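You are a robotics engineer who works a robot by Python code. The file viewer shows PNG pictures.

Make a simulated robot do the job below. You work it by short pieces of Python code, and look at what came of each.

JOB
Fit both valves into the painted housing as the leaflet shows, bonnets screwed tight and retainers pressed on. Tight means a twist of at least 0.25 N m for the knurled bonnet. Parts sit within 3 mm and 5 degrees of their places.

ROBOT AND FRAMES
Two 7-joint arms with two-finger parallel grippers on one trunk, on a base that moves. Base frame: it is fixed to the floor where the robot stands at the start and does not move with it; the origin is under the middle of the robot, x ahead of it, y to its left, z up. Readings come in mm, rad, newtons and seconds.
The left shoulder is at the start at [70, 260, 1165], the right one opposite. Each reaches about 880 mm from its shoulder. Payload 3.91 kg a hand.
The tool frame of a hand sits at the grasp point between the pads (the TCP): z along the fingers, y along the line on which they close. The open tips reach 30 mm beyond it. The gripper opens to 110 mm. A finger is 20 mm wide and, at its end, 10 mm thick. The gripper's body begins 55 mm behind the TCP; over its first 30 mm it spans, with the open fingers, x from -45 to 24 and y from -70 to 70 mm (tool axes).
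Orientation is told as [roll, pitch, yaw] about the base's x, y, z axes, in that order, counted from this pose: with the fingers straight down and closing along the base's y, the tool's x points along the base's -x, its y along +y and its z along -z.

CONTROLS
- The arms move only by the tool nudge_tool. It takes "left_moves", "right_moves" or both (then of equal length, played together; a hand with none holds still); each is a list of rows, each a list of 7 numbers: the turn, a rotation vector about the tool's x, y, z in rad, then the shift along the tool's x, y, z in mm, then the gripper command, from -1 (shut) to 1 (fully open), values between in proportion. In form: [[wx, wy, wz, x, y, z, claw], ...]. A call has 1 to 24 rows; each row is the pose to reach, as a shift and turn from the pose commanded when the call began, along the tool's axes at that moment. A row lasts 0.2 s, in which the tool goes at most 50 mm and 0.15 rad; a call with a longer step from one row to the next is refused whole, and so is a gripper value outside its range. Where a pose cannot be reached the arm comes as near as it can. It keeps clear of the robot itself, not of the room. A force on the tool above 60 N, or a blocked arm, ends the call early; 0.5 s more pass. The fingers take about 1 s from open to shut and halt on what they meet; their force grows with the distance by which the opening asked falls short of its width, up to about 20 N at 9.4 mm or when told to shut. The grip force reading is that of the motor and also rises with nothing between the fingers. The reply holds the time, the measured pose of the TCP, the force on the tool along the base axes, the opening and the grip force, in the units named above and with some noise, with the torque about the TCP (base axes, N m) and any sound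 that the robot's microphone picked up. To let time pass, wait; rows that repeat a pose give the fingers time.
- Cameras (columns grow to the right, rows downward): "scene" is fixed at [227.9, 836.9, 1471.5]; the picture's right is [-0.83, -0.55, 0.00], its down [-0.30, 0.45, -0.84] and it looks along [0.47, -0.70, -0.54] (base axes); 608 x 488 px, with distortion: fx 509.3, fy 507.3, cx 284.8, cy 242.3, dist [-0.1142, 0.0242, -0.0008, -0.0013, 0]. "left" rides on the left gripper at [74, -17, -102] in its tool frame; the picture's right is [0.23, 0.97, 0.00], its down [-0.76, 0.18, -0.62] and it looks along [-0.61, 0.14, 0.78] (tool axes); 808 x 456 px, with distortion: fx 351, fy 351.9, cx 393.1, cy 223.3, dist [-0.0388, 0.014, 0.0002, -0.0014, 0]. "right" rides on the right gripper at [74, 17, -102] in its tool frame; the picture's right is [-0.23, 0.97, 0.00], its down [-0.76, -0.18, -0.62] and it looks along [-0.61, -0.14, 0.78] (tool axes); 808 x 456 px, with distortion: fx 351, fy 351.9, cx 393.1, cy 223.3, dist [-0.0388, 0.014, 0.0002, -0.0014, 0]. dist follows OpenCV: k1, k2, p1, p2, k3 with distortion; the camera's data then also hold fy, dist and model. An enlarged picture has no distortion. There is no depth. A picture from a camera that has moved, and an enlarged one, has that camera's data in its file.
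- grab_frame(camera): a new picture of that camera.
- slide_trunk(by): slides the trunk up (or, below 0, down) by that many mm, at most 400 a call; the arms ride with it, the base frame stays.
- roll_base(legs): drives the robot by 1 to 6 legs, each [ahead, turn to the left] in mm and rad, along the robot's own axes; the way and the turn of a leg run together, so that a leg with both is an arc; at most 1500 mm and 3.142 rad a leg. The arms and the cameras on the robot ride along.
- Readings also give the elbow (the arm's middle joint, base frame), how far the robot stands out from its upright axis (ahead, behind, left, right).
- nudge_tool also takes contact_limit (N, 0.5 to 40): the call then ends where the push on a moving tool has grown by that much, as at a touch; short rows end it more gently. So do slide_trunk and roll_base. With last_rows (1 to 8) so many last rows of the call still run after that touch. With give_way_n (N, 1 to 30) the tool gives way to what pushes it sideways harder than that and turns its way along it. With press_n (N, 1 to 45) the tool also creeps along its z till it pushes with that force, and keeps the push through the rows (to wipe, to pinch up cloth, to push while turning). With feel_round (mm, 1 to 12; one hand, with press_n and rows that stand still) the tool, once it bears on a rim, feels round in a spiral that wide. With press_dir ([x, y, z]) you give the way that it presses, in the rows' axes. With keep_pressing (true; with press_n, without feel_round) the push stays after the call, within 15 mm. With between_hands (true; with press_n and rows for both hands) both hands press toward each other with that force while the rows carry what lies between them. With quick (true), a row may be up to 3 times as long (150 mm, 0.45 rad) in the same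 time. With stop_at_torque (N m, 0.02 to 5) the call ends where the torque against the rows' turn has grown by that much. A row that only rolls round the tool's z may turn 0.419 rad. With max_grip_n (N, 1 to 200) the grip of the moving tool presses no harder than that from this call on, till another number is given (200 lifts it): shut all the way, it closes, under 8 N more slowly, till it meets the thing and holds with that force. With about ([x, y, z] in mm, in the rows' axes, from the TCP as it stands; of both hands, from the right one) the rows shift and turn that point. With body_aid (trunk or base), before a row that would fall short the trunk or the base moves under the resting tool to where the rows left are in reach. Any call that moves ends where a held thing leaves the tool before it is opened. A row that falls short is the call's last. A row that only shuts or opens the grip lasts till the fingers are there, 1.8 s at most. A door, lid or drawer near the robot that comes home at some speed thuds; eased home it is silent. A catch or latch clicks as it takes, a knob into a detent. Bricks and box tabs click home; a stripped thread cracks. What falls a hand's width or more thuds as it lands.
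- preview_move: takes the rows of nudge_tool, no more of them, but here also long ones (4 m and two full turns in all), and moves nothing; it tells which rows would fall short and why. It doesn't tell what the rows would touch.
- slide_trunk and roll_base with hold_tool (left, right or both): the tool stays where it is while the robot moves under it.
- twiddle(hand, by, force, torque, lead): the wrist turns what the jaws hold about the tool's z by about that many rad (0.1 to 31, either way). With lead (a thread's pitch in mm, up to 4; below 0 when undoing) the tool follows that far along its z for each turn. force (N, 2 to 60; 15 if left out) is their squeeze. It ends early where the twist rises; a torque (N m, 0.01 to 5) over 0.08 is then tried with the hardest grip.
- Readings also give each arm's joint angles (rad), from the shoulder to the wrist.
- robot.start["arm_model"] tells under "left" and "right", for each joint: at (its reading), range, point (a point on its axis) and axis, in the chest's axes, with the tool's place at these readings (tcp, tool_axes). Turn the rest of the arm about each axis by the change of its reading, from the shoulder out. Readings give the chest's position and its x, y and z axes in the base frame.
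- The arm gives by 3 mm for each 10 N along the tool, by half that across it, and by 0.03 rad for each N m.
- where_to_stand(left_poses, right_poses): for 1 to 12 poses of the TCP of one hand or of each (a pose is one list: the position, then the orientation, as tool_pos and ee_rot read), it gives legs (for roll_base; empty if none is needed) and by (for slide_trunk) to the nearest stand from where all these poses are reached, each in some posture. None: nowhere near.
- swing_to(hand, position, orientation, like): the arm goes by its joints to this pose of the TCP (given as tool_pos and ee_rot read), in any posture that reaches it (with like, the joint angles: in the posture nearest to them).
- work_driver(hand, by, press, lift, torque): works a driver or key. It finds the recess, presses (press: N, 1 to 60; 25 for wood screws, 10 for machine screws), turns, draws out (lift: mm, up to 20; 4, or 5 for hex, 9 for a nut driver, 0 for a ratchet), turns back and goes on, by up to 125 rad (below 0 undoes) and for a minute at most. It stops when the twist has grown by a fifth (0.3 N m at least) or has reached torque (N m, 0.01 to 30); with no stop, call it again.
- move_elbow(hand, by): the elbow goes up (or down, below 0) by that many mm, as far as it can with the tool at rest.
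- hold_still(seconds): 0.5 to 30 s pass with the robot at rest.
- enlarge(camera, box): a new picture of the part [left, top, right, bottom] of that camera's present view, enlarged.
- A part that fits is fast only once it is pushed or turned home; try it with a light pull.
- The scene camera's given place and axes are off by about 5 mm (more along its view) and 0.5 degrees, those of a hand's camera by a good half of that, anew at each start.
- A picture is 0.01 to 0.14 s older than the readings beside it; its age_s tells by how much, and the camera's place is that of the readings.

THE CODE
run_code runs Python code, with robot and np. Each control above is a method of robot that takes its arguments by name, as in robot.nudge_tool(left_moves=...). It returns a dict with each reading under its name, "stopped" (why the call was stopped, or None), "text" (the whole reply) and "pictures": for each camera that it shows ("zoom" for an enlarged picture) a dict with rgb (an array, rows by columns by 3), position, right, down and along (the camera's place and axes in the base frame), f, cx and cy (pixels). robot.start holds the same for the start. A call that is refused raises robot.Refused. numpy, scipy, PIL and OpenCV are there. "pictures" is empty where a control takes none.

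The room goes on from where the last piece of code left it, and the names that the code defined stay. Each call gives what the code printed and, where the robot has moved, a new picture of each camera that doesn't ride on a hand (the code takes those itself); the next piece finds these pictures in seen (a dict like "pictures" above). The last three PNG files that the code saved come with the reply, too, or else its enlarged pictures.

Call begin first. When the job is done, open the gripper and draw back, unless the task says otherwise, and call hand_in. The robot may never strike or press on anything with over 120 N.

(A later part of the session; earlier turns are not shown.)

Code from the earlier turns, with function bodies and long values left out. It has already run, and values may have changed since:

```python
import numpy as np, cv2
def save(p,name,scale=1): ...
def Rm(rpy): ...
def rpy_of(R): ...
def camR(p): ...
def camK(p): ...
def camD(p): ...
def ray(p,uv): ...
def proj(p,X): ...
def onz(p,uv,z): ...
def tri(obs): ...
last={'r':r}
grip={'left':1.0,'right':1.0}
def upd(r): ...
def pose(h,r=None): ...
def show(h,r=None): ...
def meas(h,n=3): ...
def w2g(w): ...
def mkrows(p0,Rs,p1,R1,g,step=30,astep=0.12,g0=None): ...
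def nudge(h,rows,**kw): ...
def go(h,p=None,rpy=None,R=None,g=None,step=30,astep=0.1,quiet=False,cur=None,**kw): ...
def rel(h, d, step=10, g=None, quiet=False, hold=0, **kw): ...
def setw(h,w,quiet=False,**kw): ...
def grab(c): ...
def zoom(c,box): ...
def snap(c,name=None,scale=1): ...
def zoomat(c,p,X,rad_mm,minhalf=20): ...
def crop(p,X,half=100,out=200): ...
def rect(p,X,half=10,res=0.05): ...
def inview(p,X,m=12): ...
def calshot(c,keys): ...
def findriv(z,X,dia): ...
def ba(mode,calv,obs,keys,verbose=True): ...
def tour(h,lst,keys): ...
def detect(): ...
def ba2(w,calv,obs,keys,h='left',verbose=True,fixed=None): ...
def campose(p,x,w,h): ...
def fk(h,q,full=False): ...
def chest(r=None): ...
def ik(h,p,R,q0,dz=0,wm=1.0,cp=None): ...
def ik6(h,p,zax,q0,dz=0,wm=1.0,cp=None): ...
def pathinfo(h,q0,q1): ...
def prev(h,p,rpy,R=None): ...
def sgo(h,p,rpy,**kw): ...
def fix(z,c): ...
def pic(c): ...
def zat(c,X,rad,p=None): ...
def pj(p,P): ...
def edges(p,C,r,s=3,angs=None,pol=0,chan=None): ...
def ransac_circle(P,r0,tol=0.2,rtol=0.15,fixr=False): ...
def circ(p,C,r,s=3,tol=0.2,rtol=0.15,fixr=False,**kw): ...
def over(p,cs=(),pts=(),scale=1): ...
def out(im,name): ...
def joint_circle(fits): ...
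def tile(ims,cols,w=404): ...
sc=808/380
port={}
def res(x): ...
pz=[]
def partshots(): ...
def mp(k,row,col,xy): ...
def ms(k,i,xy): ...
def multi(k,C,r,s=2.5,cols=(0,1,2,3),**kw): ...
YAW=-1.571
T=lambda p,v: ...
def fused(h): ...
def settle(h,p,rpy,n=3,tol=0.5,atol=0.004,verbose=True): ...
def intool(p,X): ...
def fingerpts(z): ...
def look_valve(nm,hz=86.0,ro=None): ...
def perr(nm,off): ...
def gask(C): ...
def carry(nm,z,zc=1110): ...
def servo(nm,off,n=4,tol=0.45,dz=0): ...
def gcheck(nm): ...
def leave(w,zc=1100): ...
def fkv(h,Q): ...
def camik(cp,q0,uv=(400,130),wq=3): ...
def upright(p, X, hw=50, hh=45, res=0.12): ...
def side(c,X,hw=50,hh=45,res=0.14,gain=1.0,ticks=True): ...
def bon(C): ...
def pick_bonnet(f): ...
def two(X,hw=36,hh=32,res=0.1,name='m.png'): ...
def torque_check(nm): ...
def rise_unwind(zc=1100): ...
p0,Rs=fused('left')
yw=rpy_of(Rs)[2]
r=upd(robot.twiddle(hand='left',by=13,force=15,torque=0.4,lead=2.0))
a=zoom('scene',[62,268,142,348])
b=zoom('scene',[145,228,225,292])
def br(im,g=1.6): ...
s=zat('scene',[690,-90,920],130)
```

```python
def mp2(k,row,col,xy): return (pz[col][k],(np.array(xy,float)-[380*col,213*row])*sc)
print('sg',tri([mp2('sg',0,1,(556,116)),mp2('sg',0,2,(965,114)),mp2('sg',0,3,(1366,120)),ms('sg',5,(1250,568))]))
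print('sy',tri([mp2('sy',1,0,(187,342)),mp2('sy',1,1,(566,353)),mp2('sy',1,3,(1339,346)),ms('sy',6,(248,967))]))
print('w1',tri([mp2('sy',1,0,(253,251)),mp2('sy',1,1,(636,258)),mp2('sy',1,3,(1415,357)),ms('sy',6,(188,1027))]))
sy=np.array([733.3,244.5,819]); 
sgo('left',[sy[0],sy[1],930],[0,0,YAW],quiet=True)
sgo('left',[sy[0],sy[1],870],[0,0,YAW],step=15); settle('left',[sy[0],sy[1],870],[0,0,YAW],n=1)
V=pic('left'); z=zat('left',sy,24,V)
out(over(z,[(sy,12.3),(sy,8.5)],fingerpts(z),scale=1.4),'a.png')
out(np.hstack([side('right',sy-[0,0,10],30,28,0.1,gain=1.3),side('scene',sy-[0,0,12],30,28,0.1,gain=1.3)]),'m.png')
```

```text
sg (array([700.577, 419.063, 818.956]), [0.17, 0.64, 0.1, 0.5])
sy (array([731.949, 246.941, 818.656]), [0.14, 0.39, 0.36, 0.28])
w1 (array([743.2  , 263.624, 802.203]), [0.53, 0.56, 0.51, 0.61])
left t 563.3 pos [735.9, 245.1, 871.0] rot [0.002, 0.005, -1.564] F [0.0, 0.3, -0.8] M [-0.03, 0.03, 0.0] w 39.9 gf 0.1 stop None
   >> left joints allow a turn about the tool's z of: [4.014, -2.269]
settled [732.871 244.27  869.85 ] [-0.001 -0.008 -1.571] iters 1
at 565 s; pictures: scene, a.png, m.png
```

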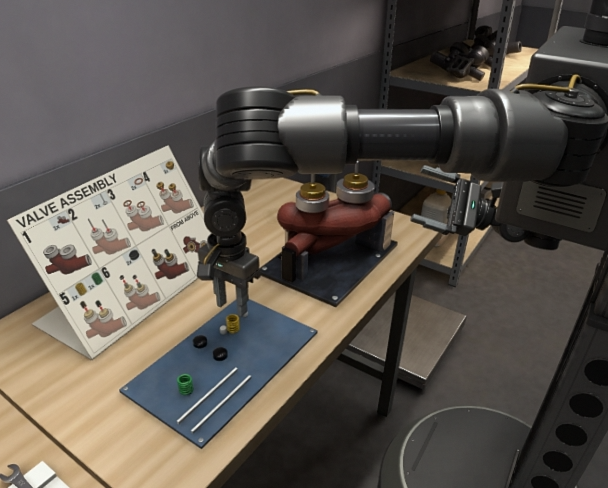

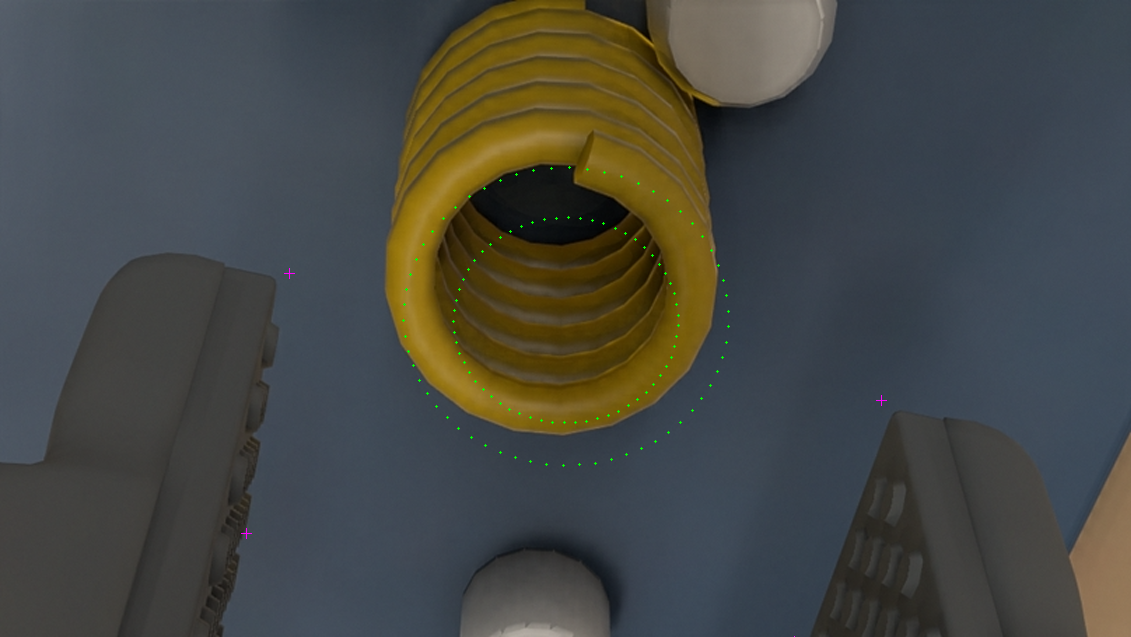

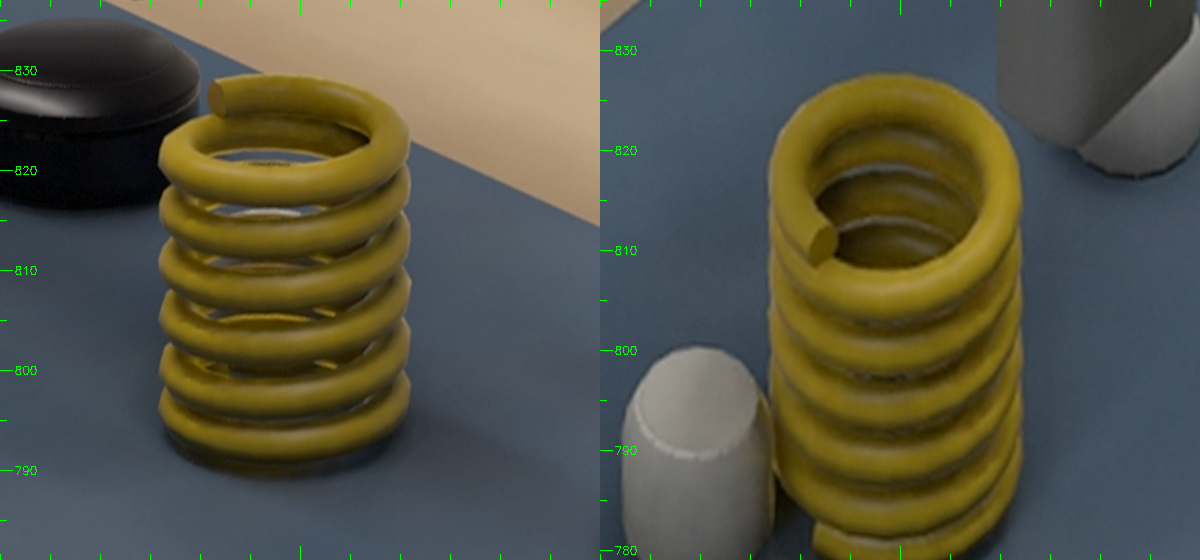

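```python
def spr(C,chan):
    V=pic('left'); z=zat('left',C,22,V); f=circ(z,C,12.4,s=3,tol=0.2,angs=np.arange(170,371,2),chan=chan,pol=-1,fixr=True)
    print('spring',f[0],round(f[1],2),len(f[2]),'tool',V['tcp'],rpy_of(V['Rt']),'in tool',intool(V,f[0])); return z,f
CY=[0.6,0.4,-1]; CG=[-0.6,1,-0.4]
def pick_spring(C,chan,bias=(0,0)):
    z,f=spr(C,chan); p0,Rs=z['tcp'],z['Rt']
    r=go('left',[f[0][0]+bias[0],f[0][1]+bias[1],836],[0,0,YAW],cur=(p0,Rs),step=5,contact_limit=3); assert not r['stopped']
    for i in range(3):
        upd(robot.hold_still(seconds=0.5)); z,f=spr(f[0],chan); o=intool(z,f[0]); a=rpy_of(z['Rt'])
        if (abs(z['tcp'][2]-836)<1.5 and np.hypot(*o[:2])<0.9) or i==2: break
        d=(np.array([f[0][0]+bias[0],f[0][1]+bias[1],836])-z['tcp'])*0.7; rel('left',d,step=2,hold=1,quiet=True)
    za=z
    setw('left',30,quiet=True); setw('left',5,max_grip_n=12)
    z0,f=spr(f[0],chan); so=intool(z0,f[0]); zg=z0['tcp'][2]
    rel('left',[0,0,22],step=3)
    V=pic('left'); z,f=spr(T(V,so),chan)
    out(tile([over(za),over(z,[f[:2]])],2,750),'m.png'); out(np.hstack([side('right',f[0]-[0,0,10],30,28,0.1,gain=1.3),side('scene',f[0]-[0,0,14],30,28,0.1,gain=1.3)]),'n.png')
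    return intool(z,f[0]),zg
soff,zg=pick_spring(np.array([732.1,247,818.5]),CY,bias=(-0.4,0))
```

```text
spring [731.654 246.896 818.5  ] 12.4 95 tool [732.871 244.27  869.85 ] [-0.001 -0.008 -1.571] in tool [ 3.023 -1.187 51.329]
left t 566.9 pos [731.1, 247.3, 836.4] rot [0.002, 0.004, -1.575] F [-0.5, -0.3, 0.3] M [0.02, -0.01, 0.01] w 39.9 gf 0.1 stop None
   >> left joints allow a turn about the tool's z of: [3.84, -2.269]
spring [732.587 246.241 818.5  ] 12.4 95 tool [731.452 246.348 837.591] [ 0.003  0.005 -1.574] in tool [-0.19   1.083 19.094]
spring [732.551 245.965 818.5  ] 12.4 92 tool [731.577 246.064 836.3  ] [ 0.002  0.004 -1.574] in tool [-0.17   0.931 17.802]
spring [733.014 246.541 818.5  ] 12.4 95 tool [732.711 245.822 836.116] [ 0.002  0.006 -1.573] in tool [ 0.619  0.264 17.62 ]
left t 570.7 pos [732.4, 246.6, 835.4] rot [0.002, 0.006, -1.573] F [-0.5, -0.8, 0.3] M [0.02, 0.0, 0.02] w 24.0 gf 12.3 stop None
   >> left joints allow a turn about the tool's z of: [3.84, -2.269]
spring [733.163 246.539 818.5  ] 12.4 78 tool [732.793 245.908 835.923] [ 0.002  0.006 -1.573] in tool [ 0.534  0.333 17.427]
left t 572.7 pos [731.4, 246.2, 856.9] rot [0.002, 0.006, -1.572] F [0.0, -0.1, 0.5] M [-0.01, -0.02, -0.05] w 23.8 gf 11.2 stop None
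   >> left joints allow a turn about the tool's z of: [4.014, -2.269]
spring [731.858 246.314 839.814] 12.4 78 tool [731.497 245.675 857.236] [ 0.002  0.006 -1.573] in tool [ 0.53   0.323 17.427]
at 573 s; pictures: scene, m.png, n.png
```

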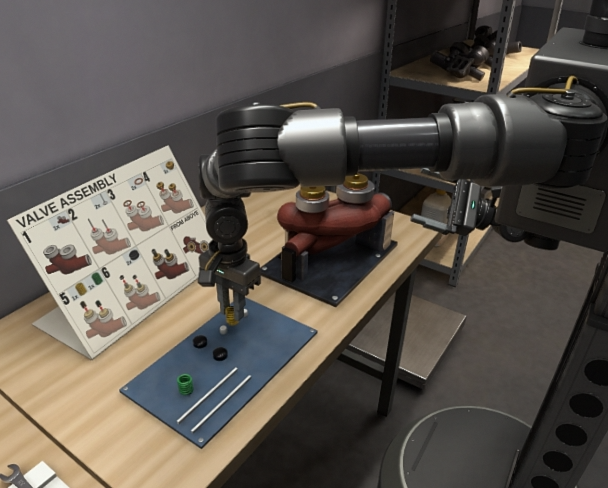

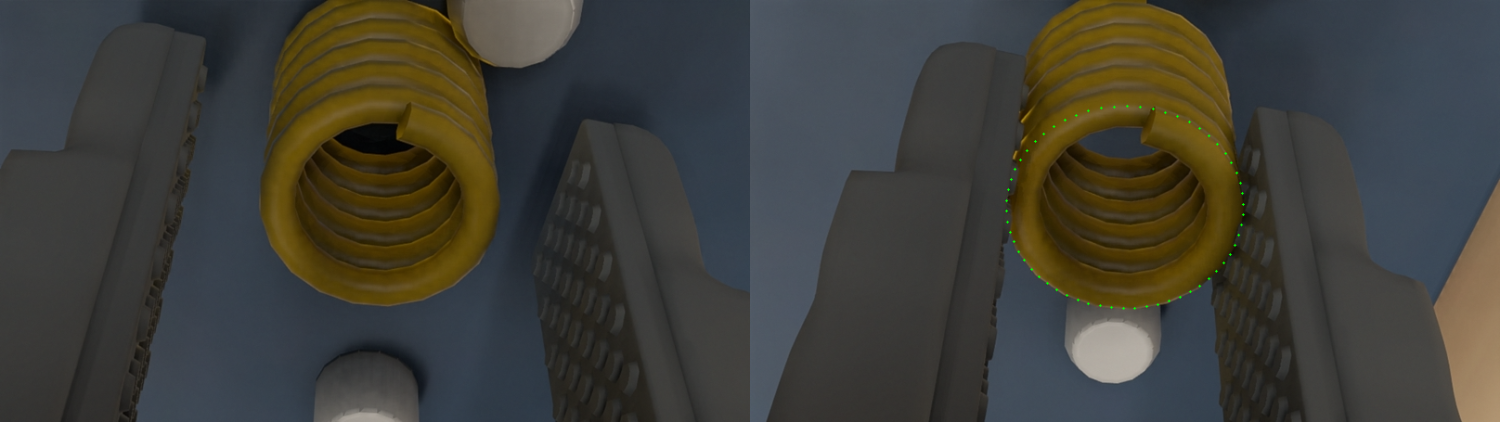

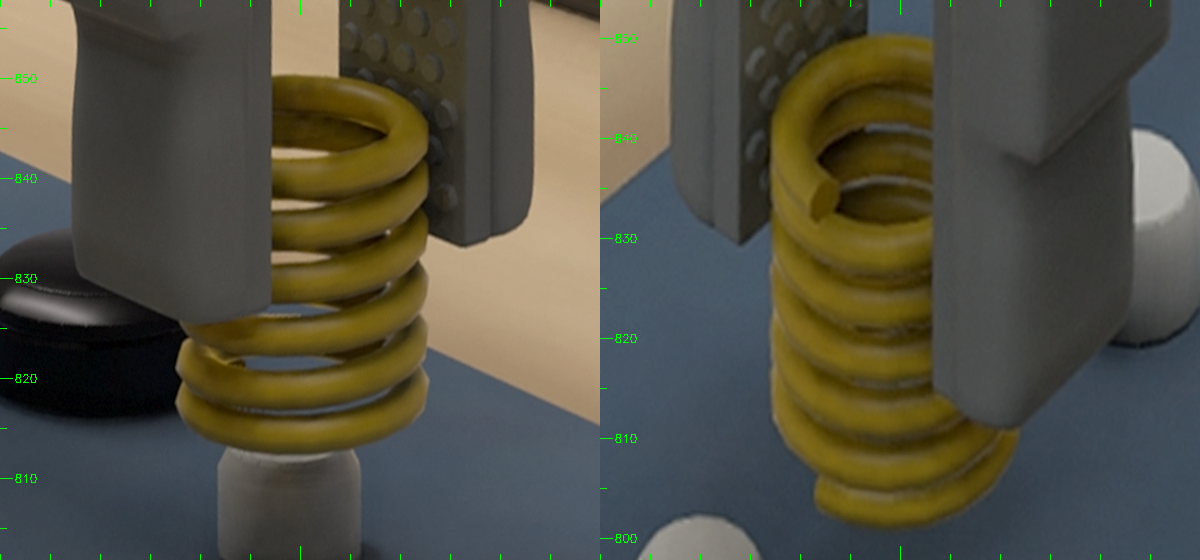

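```python
carry('A',1090,zc=1120)
V=pic('left'); z,f=spr(T(V,soff),CY); assert np.hypot(*(intool(z,f[0])-soff)[:2])<1 and abs(last['r']['left_gripper_width']-24)<2
settle('left',[722.0,-37.2,1088],[0.002,0.004,YAW],n=1)
r=rel('left',[0,-0.5,-33],step=3,contact_limit=3)
upd(robot.hold_still(seconds=0.5)); d,z,fp=perr('A',[0.4,0.1,46.9])
two([*port['A'][:2],1012],hw=36,hh=28,res=0.1)
```

```text
left t 580.5 pos [721.4, -37.2, 1089.5] rot [0.002, 0.002, -1.566] F [0.7, 0.3, 0.6] M [-0.02, 0.01, -0.01] w 23.8 gf 11.5 stop None
   >> left joints allow a turn about the tool's z of: [4.712, -1.571]
spring [ 722.467  -36.56  1072.141] 12.4 77 tool [ 722.145  -37.086 1089.566] [ 0.     0.001 -1.566] in tool [ 0.505  0.316 17.427]
settled [ 721.698  -36.735 1088.788] [-0.001  0.    -1.573] iters 1
left t 585.4 pos [722.6, -38.2, 1055.0] rot [-0.001, 0.0, -1.573] F [-0.4, -0.6, 0.4] M [0.01, -0.01, 0.02] w 23.8 gf 11.4 stop None
   >> left joints allow a turn about the tool's z of: [4.712, -1.571]
port-part [ -0.288   1.351 -31.672] r 35.81 78
at 586 s; pictures: scene, m.png
```

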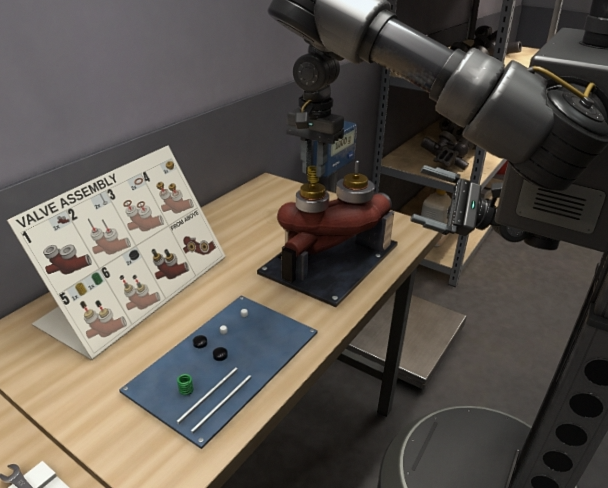

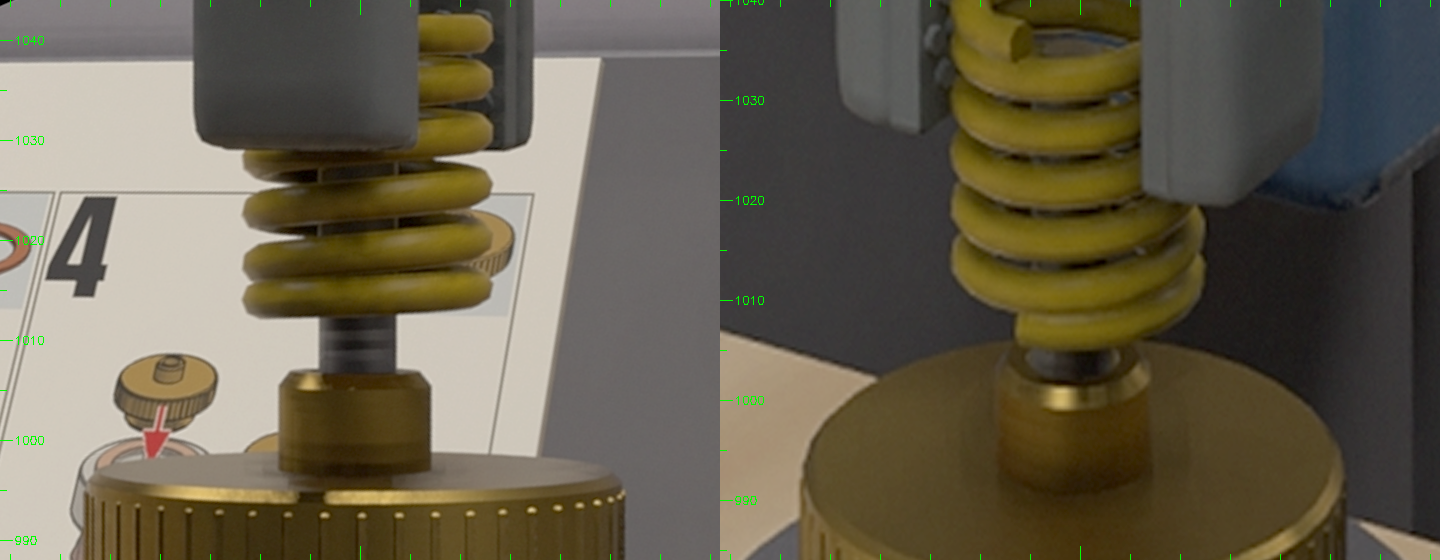

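```python
d,z,fp=servo('A',[0.4,0.1,46.9],n=2,tol=0.5,dz=-1)
r=rel('left',[0,0,-16],step=0.8,contact_limit=3)
V=pic('left'); print('bottom',V['tcp'][2]-46.9)
two([*port['A'][:2],1012],hw=36,hh=28,res=0.1)
```

```text
port-part [ -0.266   1.352 -31.768] r 35.81 78
port-part [ -0.228   0.594 -29.462] r 35.67 81
port-part [ -0.756  -0.811 -28.949] r 35.69 79
left t 593.6 pos [722.2, -35.7, 1041.3] rot [0.001, -0.001, -1.573] F [1.5, -1.2, -0.2] M [-0.05, -0.07, 0.02] w 23.8 gf 11.1 stop stopped in row 19 (left hand): the force on the tool changed by as much as was asked; the commanded pose now lies on the row's line, as far along as the tool got
   >> left joints allow a turn about the tool's z of: [4.712, -1.571] | stopped in row 19 (left hand): the force on the tool changed by as much as was asked; the commanded pose now lies on the row's line, as far along as the tool got
bottom 994.3608632303511
at 594 s; pictures: scene, m.png
```

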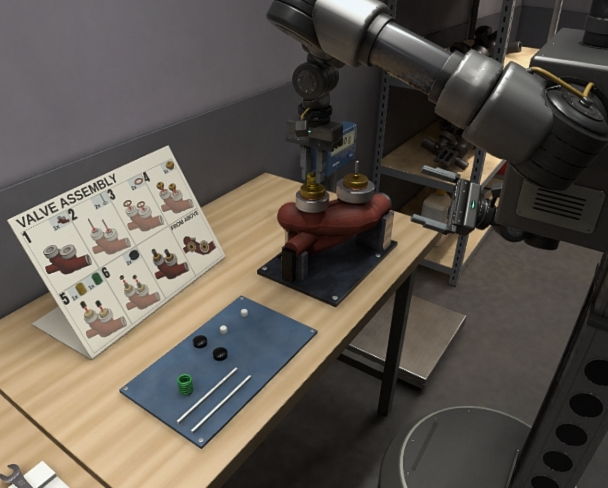

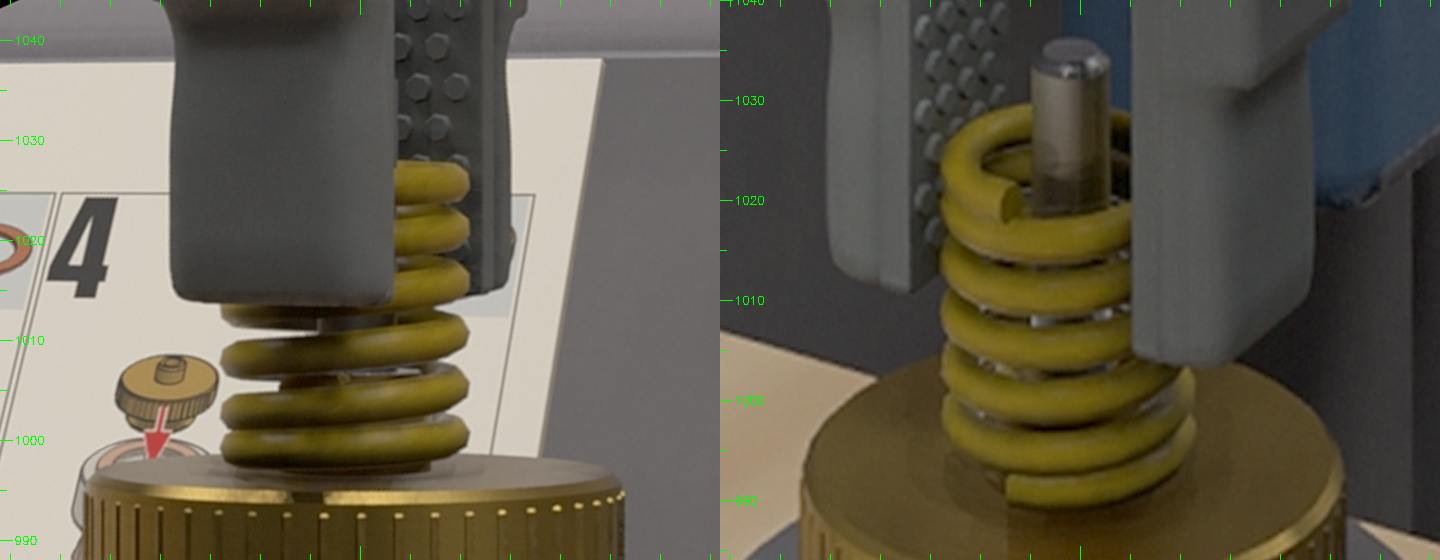

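```python
rel('left',[0,-0.8,0],step=1,hold=2)
setw('left',29,quiet=True); setw('left',40)
rel('left',[0,0,35],step=5,quiet=True)
two([*port['A'][:2],1012],hw=36,hh=28,res=0.1,name='s.png')
leave(40)
sg=np.array([700.6,419.1,818.5])
sgo('left',[sg[0],sg[1],930],[0,0,YAW],quiet=True)
sgo('left',[sg[0],sg[1],870],[0,0,YAW],step=15); upd(robot.hold_still(seconds=0.5))
z,f=spr(sg,CG); out(over(z,[f[:2]],fingerpts(z),scale=1.2),'a.png')
```

```text
left t 594.4 pos [720.2, -36.3, 1040.3] rot [-0.001, 0.0, -1.573] F [1.4, -1.0, -0.2] M [0.02, -0.02, -0.02] w 23.8 gf 11.1 stop None
   >> left joints allow a turn about the tool's z of: [4.712, -1.571]
left t 595.5 pos [720.4, -36.4, 1039.9] rot [-0.001, 0.0, -1.573] F [1.4, 0.4, -0.5] M [0.03, 0.0, -0.01] w 40.1 gf 0.1 stop None
   >> left joints allow a turn about the tool's z of: [4.712, -1.571]
left t 605.0 pos [700.1, 419.2, 870.1] rot [-0.001, -0.001, -1.567] F [-0.8, -0.1, 0.5] M [0.02, 0.02, 0.0] w 40.1 gf 0.0 stop None
   >> left joints allow a turn about the tool's z of: [3.491, -2.793]
spring [699.121 420.395 818.5  ] 12.4 99 tool [700.784 418.512 870.733] [-0.001  0.001 -1.566] in tool [ 1.858 -1.596 52.236]
at 605 s; pictures: scene, s.png, a.png
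```

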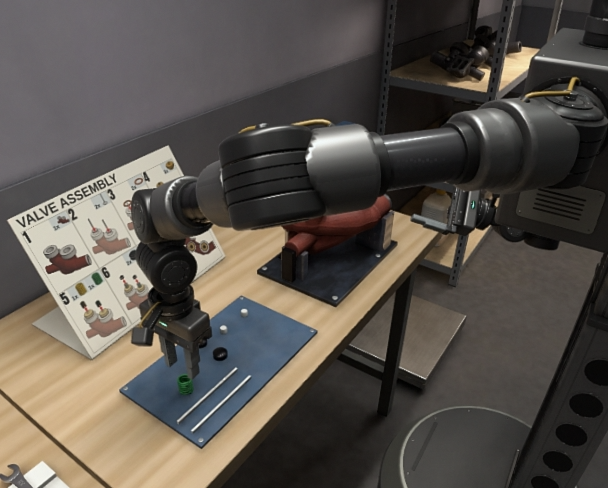

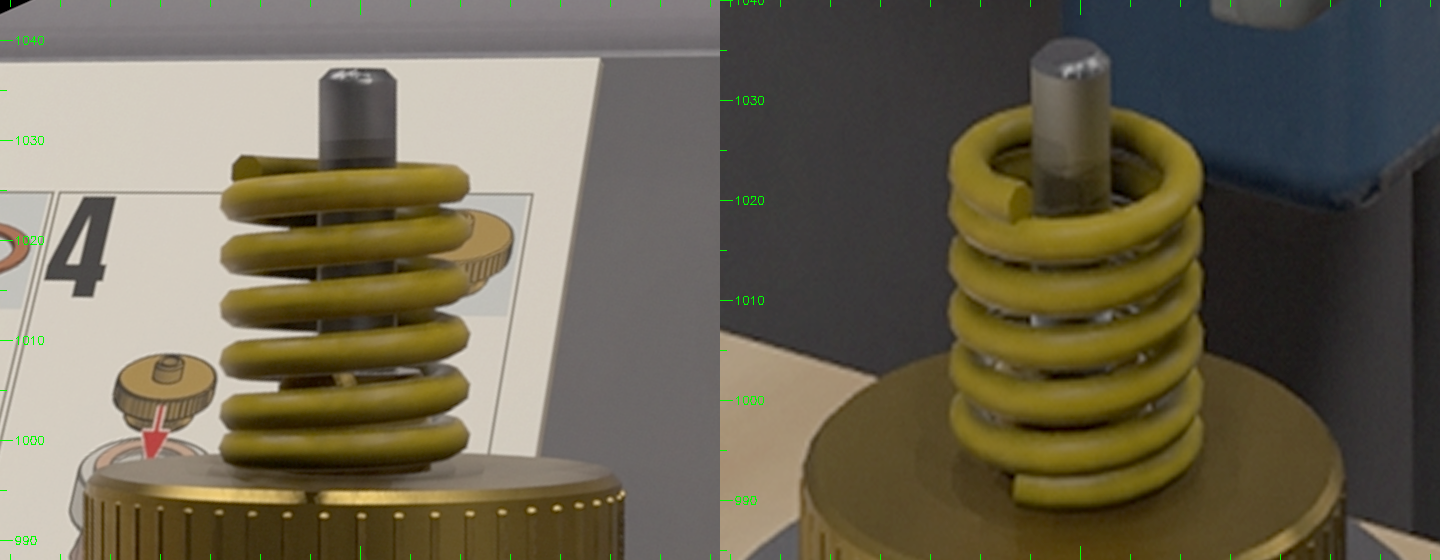

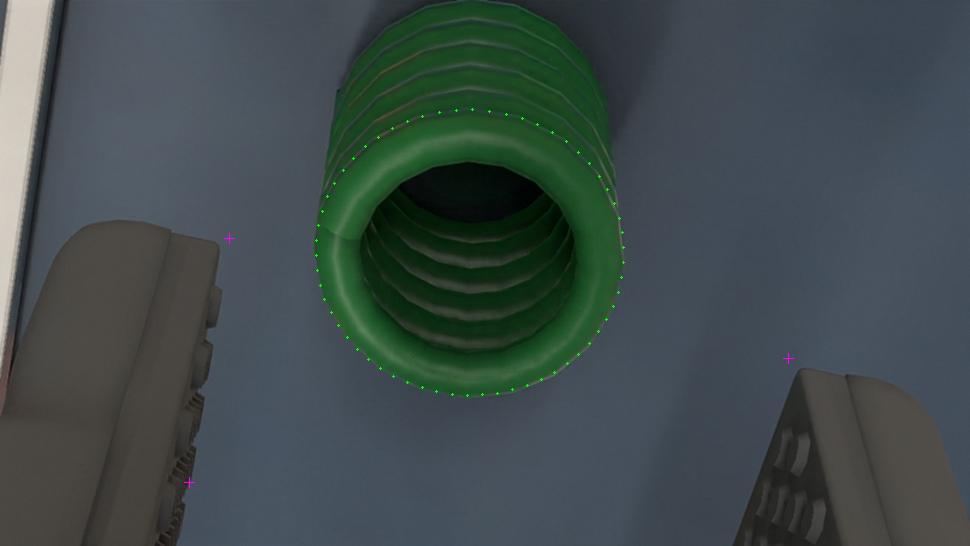

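```python
soff,zg=pick_spring(np.array([699.6,420,818.5]),CG,bias=(0,-0.5)); sb=zg-789
assert abs(last['r']['left_gripper_width']-24)<2
carry('B',1090,zc=1120)
V=pic('left'); z,f=spr(T(V,soff),CG); assert abs(last['r']['left_gripper_width']-24)<2
settle('left',[666.2,-134.6,1088],[0,0,YAW],n=1)
two([*port['B'][:2],1040],hw=36,hh=28,res=0.1,name='s.png')
```

```text
spring [699.112 420.404 818.5  ] 12.4 99 tool [700.784 418.512 870.733] [-0.001  0.001 -1.566] in tool [ 1.867 -1.606 52.236]
left t 607.3 pos [701.9, 422.0, 833.9] rot [-0.003, -0.001, -1.577] F [-0.3, 0.7, 0.9] M [0.0, 0.01, 0.02] w 40.1 gf 0.1 stop None
   >> left joints allow a turn about the tool's z of: [3.491, -2.793]
spring [700.878 420.34  818.5  ] 12.4 77 tool [700.995 421.112 834.943] [-0.003  0.    -1.576] in tool [-0.78  -0.07  16.443]
left t 609.1 pos [700.4, 421.9, 833.6] rot [-0.003, -0.001, -1.577] F [-0.3, 0.3, 0.9] M [-0.01, 0.0, -0.01] w 24.7 gf 10.9 stop None
   >> left joints allow a turn about the tool's z of: [3.491, -2.793]
spring [700.643 421.031 818.5  ] 12.4 73 tool [700.45  421.426 834.469] [-0.002 -0.001 -1.576] in tool [-0.38   0.233 15.968]
left t 611.1 pos [700.5, 420.9, 856.2] rot [-0.003, -0.001, -1.577] F [0.4, -0.4, -0.2] M [0.03, 0.02, -0.02] w 24.7 gf 11.2 stop None
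   >> left joints allow a turn about the tool's z of: [3.491, -2.793]
spring [701.369 419.435 841.526] 12.4 70 tool [701.154 419.852 857.495] [-0.003 -0.001 -1.576] in tool [-0.396  0.258 15.968]
left t 619.2 pos [665.7, -137.0, 1089.5] rot [0.0, -0.002, -1.572] F [-0.6, 0.3, 0.5] M [0.0, -0.02, 0.0] w 24.7 gf 11.4 stop None
   >> left joints allow a turn about the tool's z of: [4.363, -1.222]
spring [ 665.877 -137.825 1074.344] 12.4 73 tool [ 665.583 -137.345 1090.311] [ 0.    -0.002 -1.573] in tool [-0.452  0.291 15.968]
settled [ 666.988 -135.176 1089.29 ] [ 0.001 -0.002 -1.572] iters 1
at 621 s; pictures: scene, m.png, n.png, s.png
```

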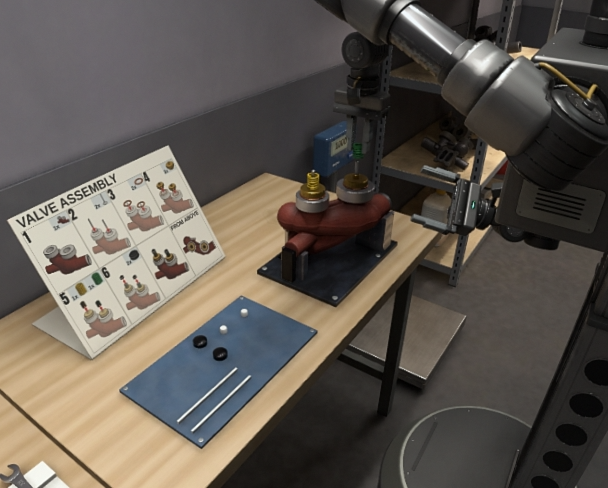

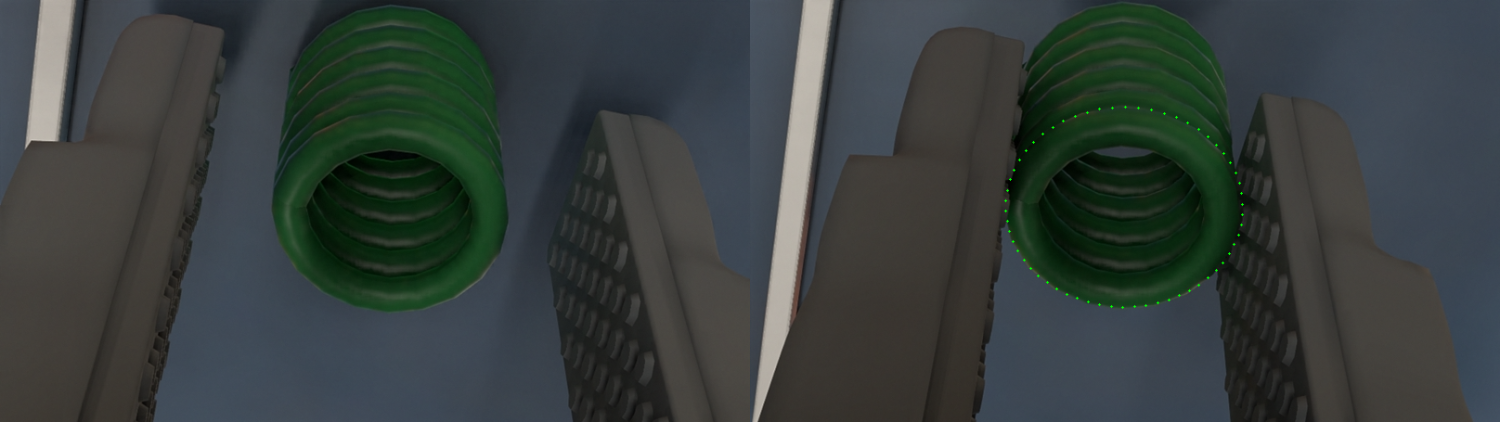

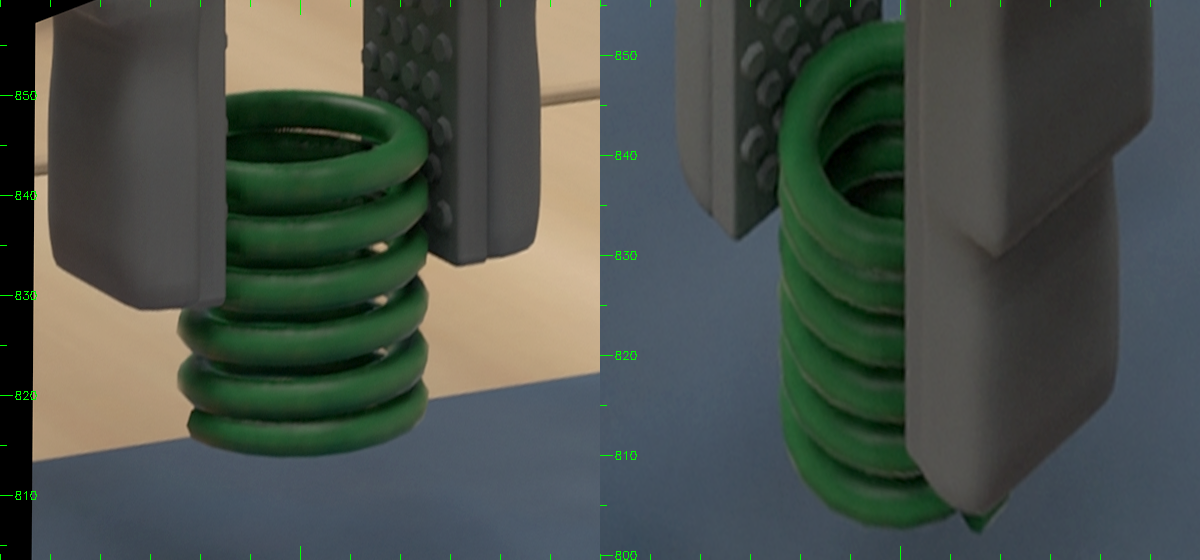

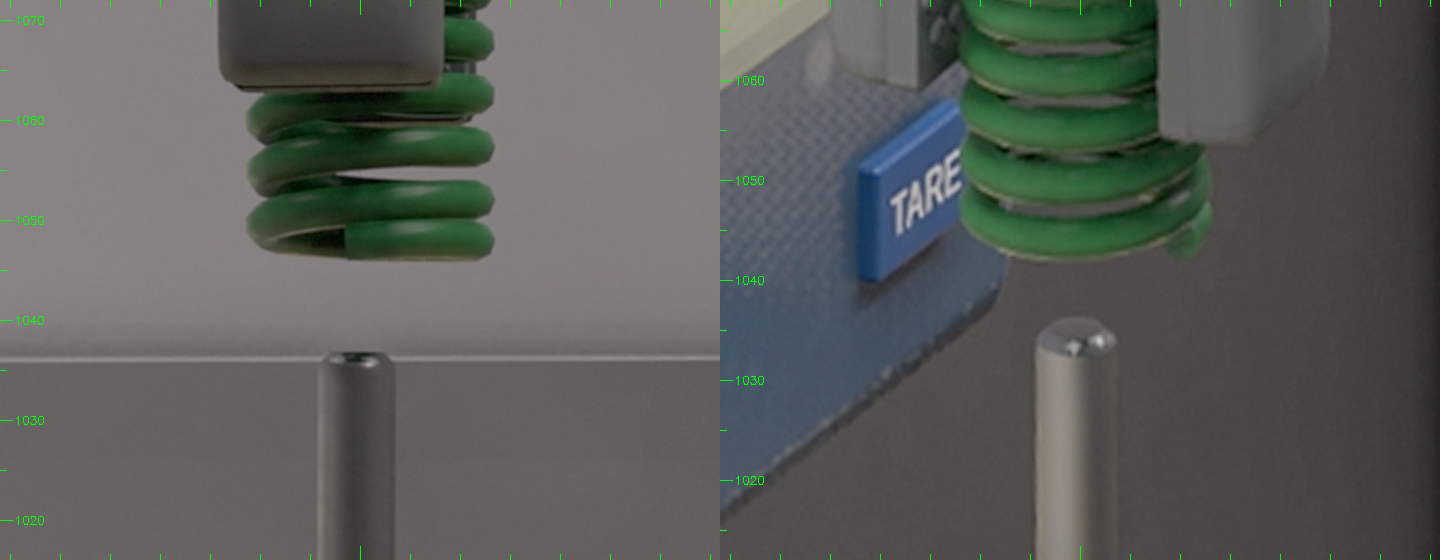

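```python
r=rel('left',[0.3,1.0,-36],step=3,contact_limit=3); assert not r['stopped']
d,z,fp=servo('B',[-0.6,0.1,sb],n=3,tol=0.55,dz=-0.4)
two([*port['B'][:2],1012],hw=36,hh=28,res=0.1,name='n.png')
r=rel('left',[0,0,-17],step=0.8,contact_limit=3)
V=pic('left'); print('bottom',V['tcp'][2]-sb)
two([*port['B'][:2],1012],hw=36,hh=28,res=0.1)
```

```text
left t 624.5 pos [665.6, -134.6, 1054.9] rot [0.0, -0.002, -1.572] F [-0.3, 0.2, -0.3] M [-0.01, -0.01, -0.02] w 24.7 gf 10.8 stop None
   >> left joints allow a turn about the tool's z of: [4.189, -1.222]
port-part [ -0.845   0.594 -32.421] r 41.75 78
port-part [ -0.278  -0.218 -31.752] r 41.58 70
left t 630.9 pos [665.6, -132.9, 1038.8] rot [0.002, -0.002, -1.572] F [0.1, 0.0, 0.5] M [0.03, 0.0, 0.02] w 24.7 gf 11.4 stop stopped in row 21 (left hand): the force on the tool changed by as much as was asked; the commanded pose now lies on the row's line, as far along as the tool got
   >> left joints allow a turn about the tool's z of: [4.363, -1.222] | stopped in row 21 (left hand): the force on the tool changed by as much as was asked; the commanded pose now lies on the row's line, as far along as the tool got
bottom 994.5536680246487
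at 631 s; pictures: scene, n.png, m.png
```

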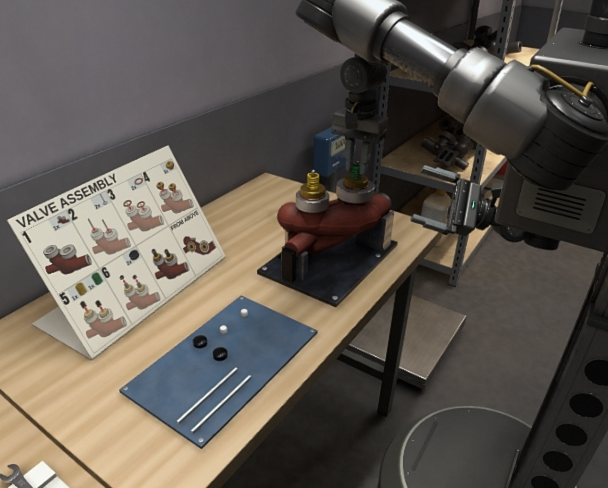

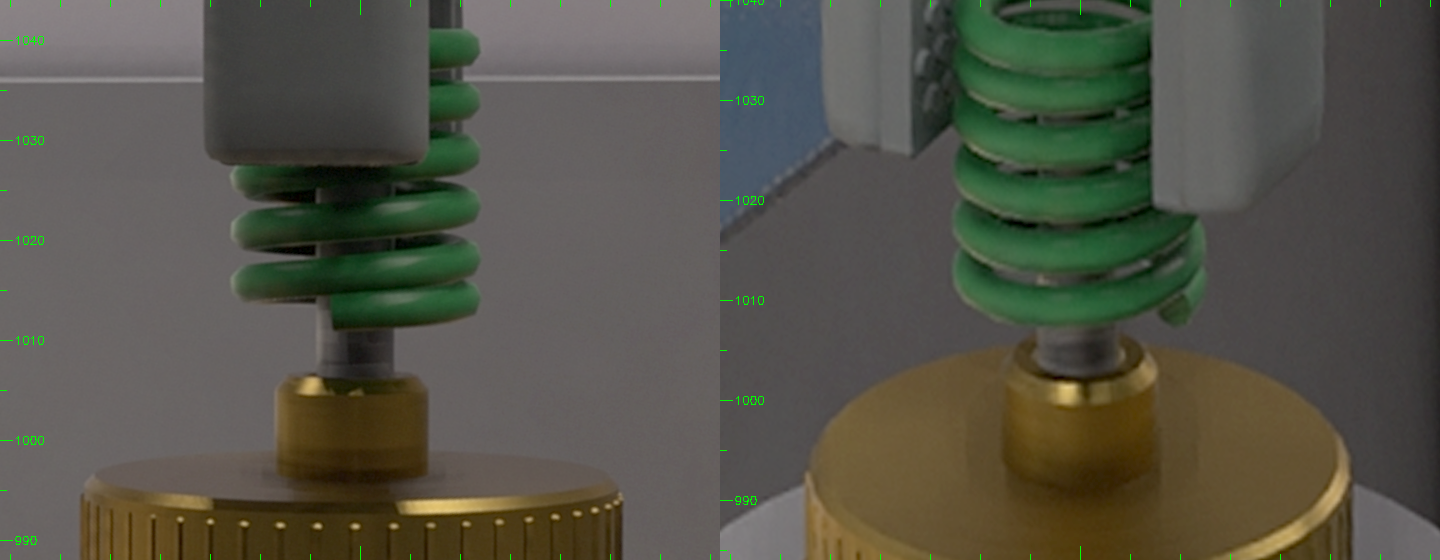

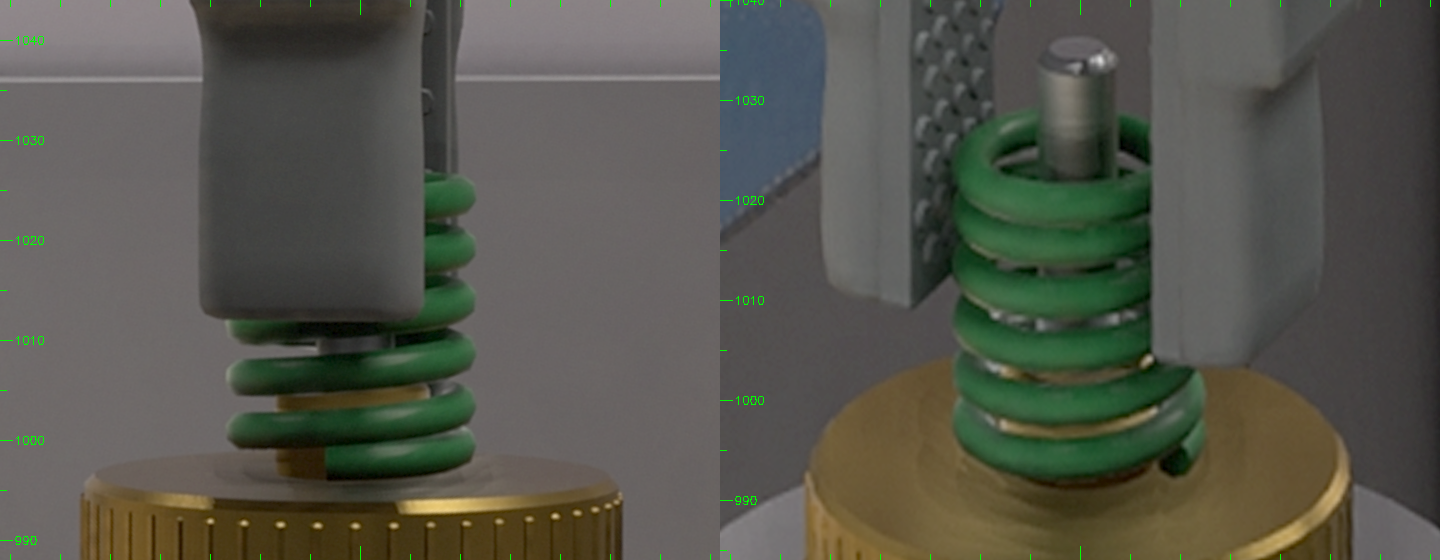

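```python
setw('left',30,quiet=True); setw('left',40)
rel('left',[0,0,35],step=5,quiet=True)
two([*port['B'][:2],1012],hw=36,hh=28,res=0.1,name='s.png')
leave(42)
r1=np.array([706.2,319.1,797]); r2=np.array([759.4,315.1,797])
out(np.vstack([np.hstack([side('right',X+[0,0,0],26,16,0.07,gain=1.8),side('scene',X-[0,0,2],26,16,0.07,gain=1.8)]) for X in (r1,r2)]),'n.png')
sgo('left',[r1[0],r1[1],930],[0,0,YAW],quiet=True)
sgo('left',[r1[0],r1[1],850],[0,0,YAW],step=15); upd(robot.hold_still(seconds=0.5))
V=pic('left'); z=zat('left',r1,22,V); out(br(over(z,[(r1,13.5),(r1-[0,0,8],13.5)],fingerpts(z),scale=1.3),1.4),'a.png')
```

```text
left t 632.2 pos [666.4, -133.1, 1038.7] rot [0.0, -0.002, -1.572] F [0.9, -0.2, 0.5] M [0.0, -0.02, -0.01] w 39.6 gf 0.1 stop None
   >> left joints allow a turn about the tool's z of: [4.363, -1.222]
left t 641.6 pos [708.1, 315.5, 848.9] rot [0.0, 0.001, -1.572] F [0.2, -0.2, 0.1] M [0.0, 0.01, 0.0] w 42.0 gf 0.1 stop None
   >> left joints allow a turn about the tool's z of: [3.84, -2.443]
at 642 s; pictures: scene, s.png, n.png, a.png
```

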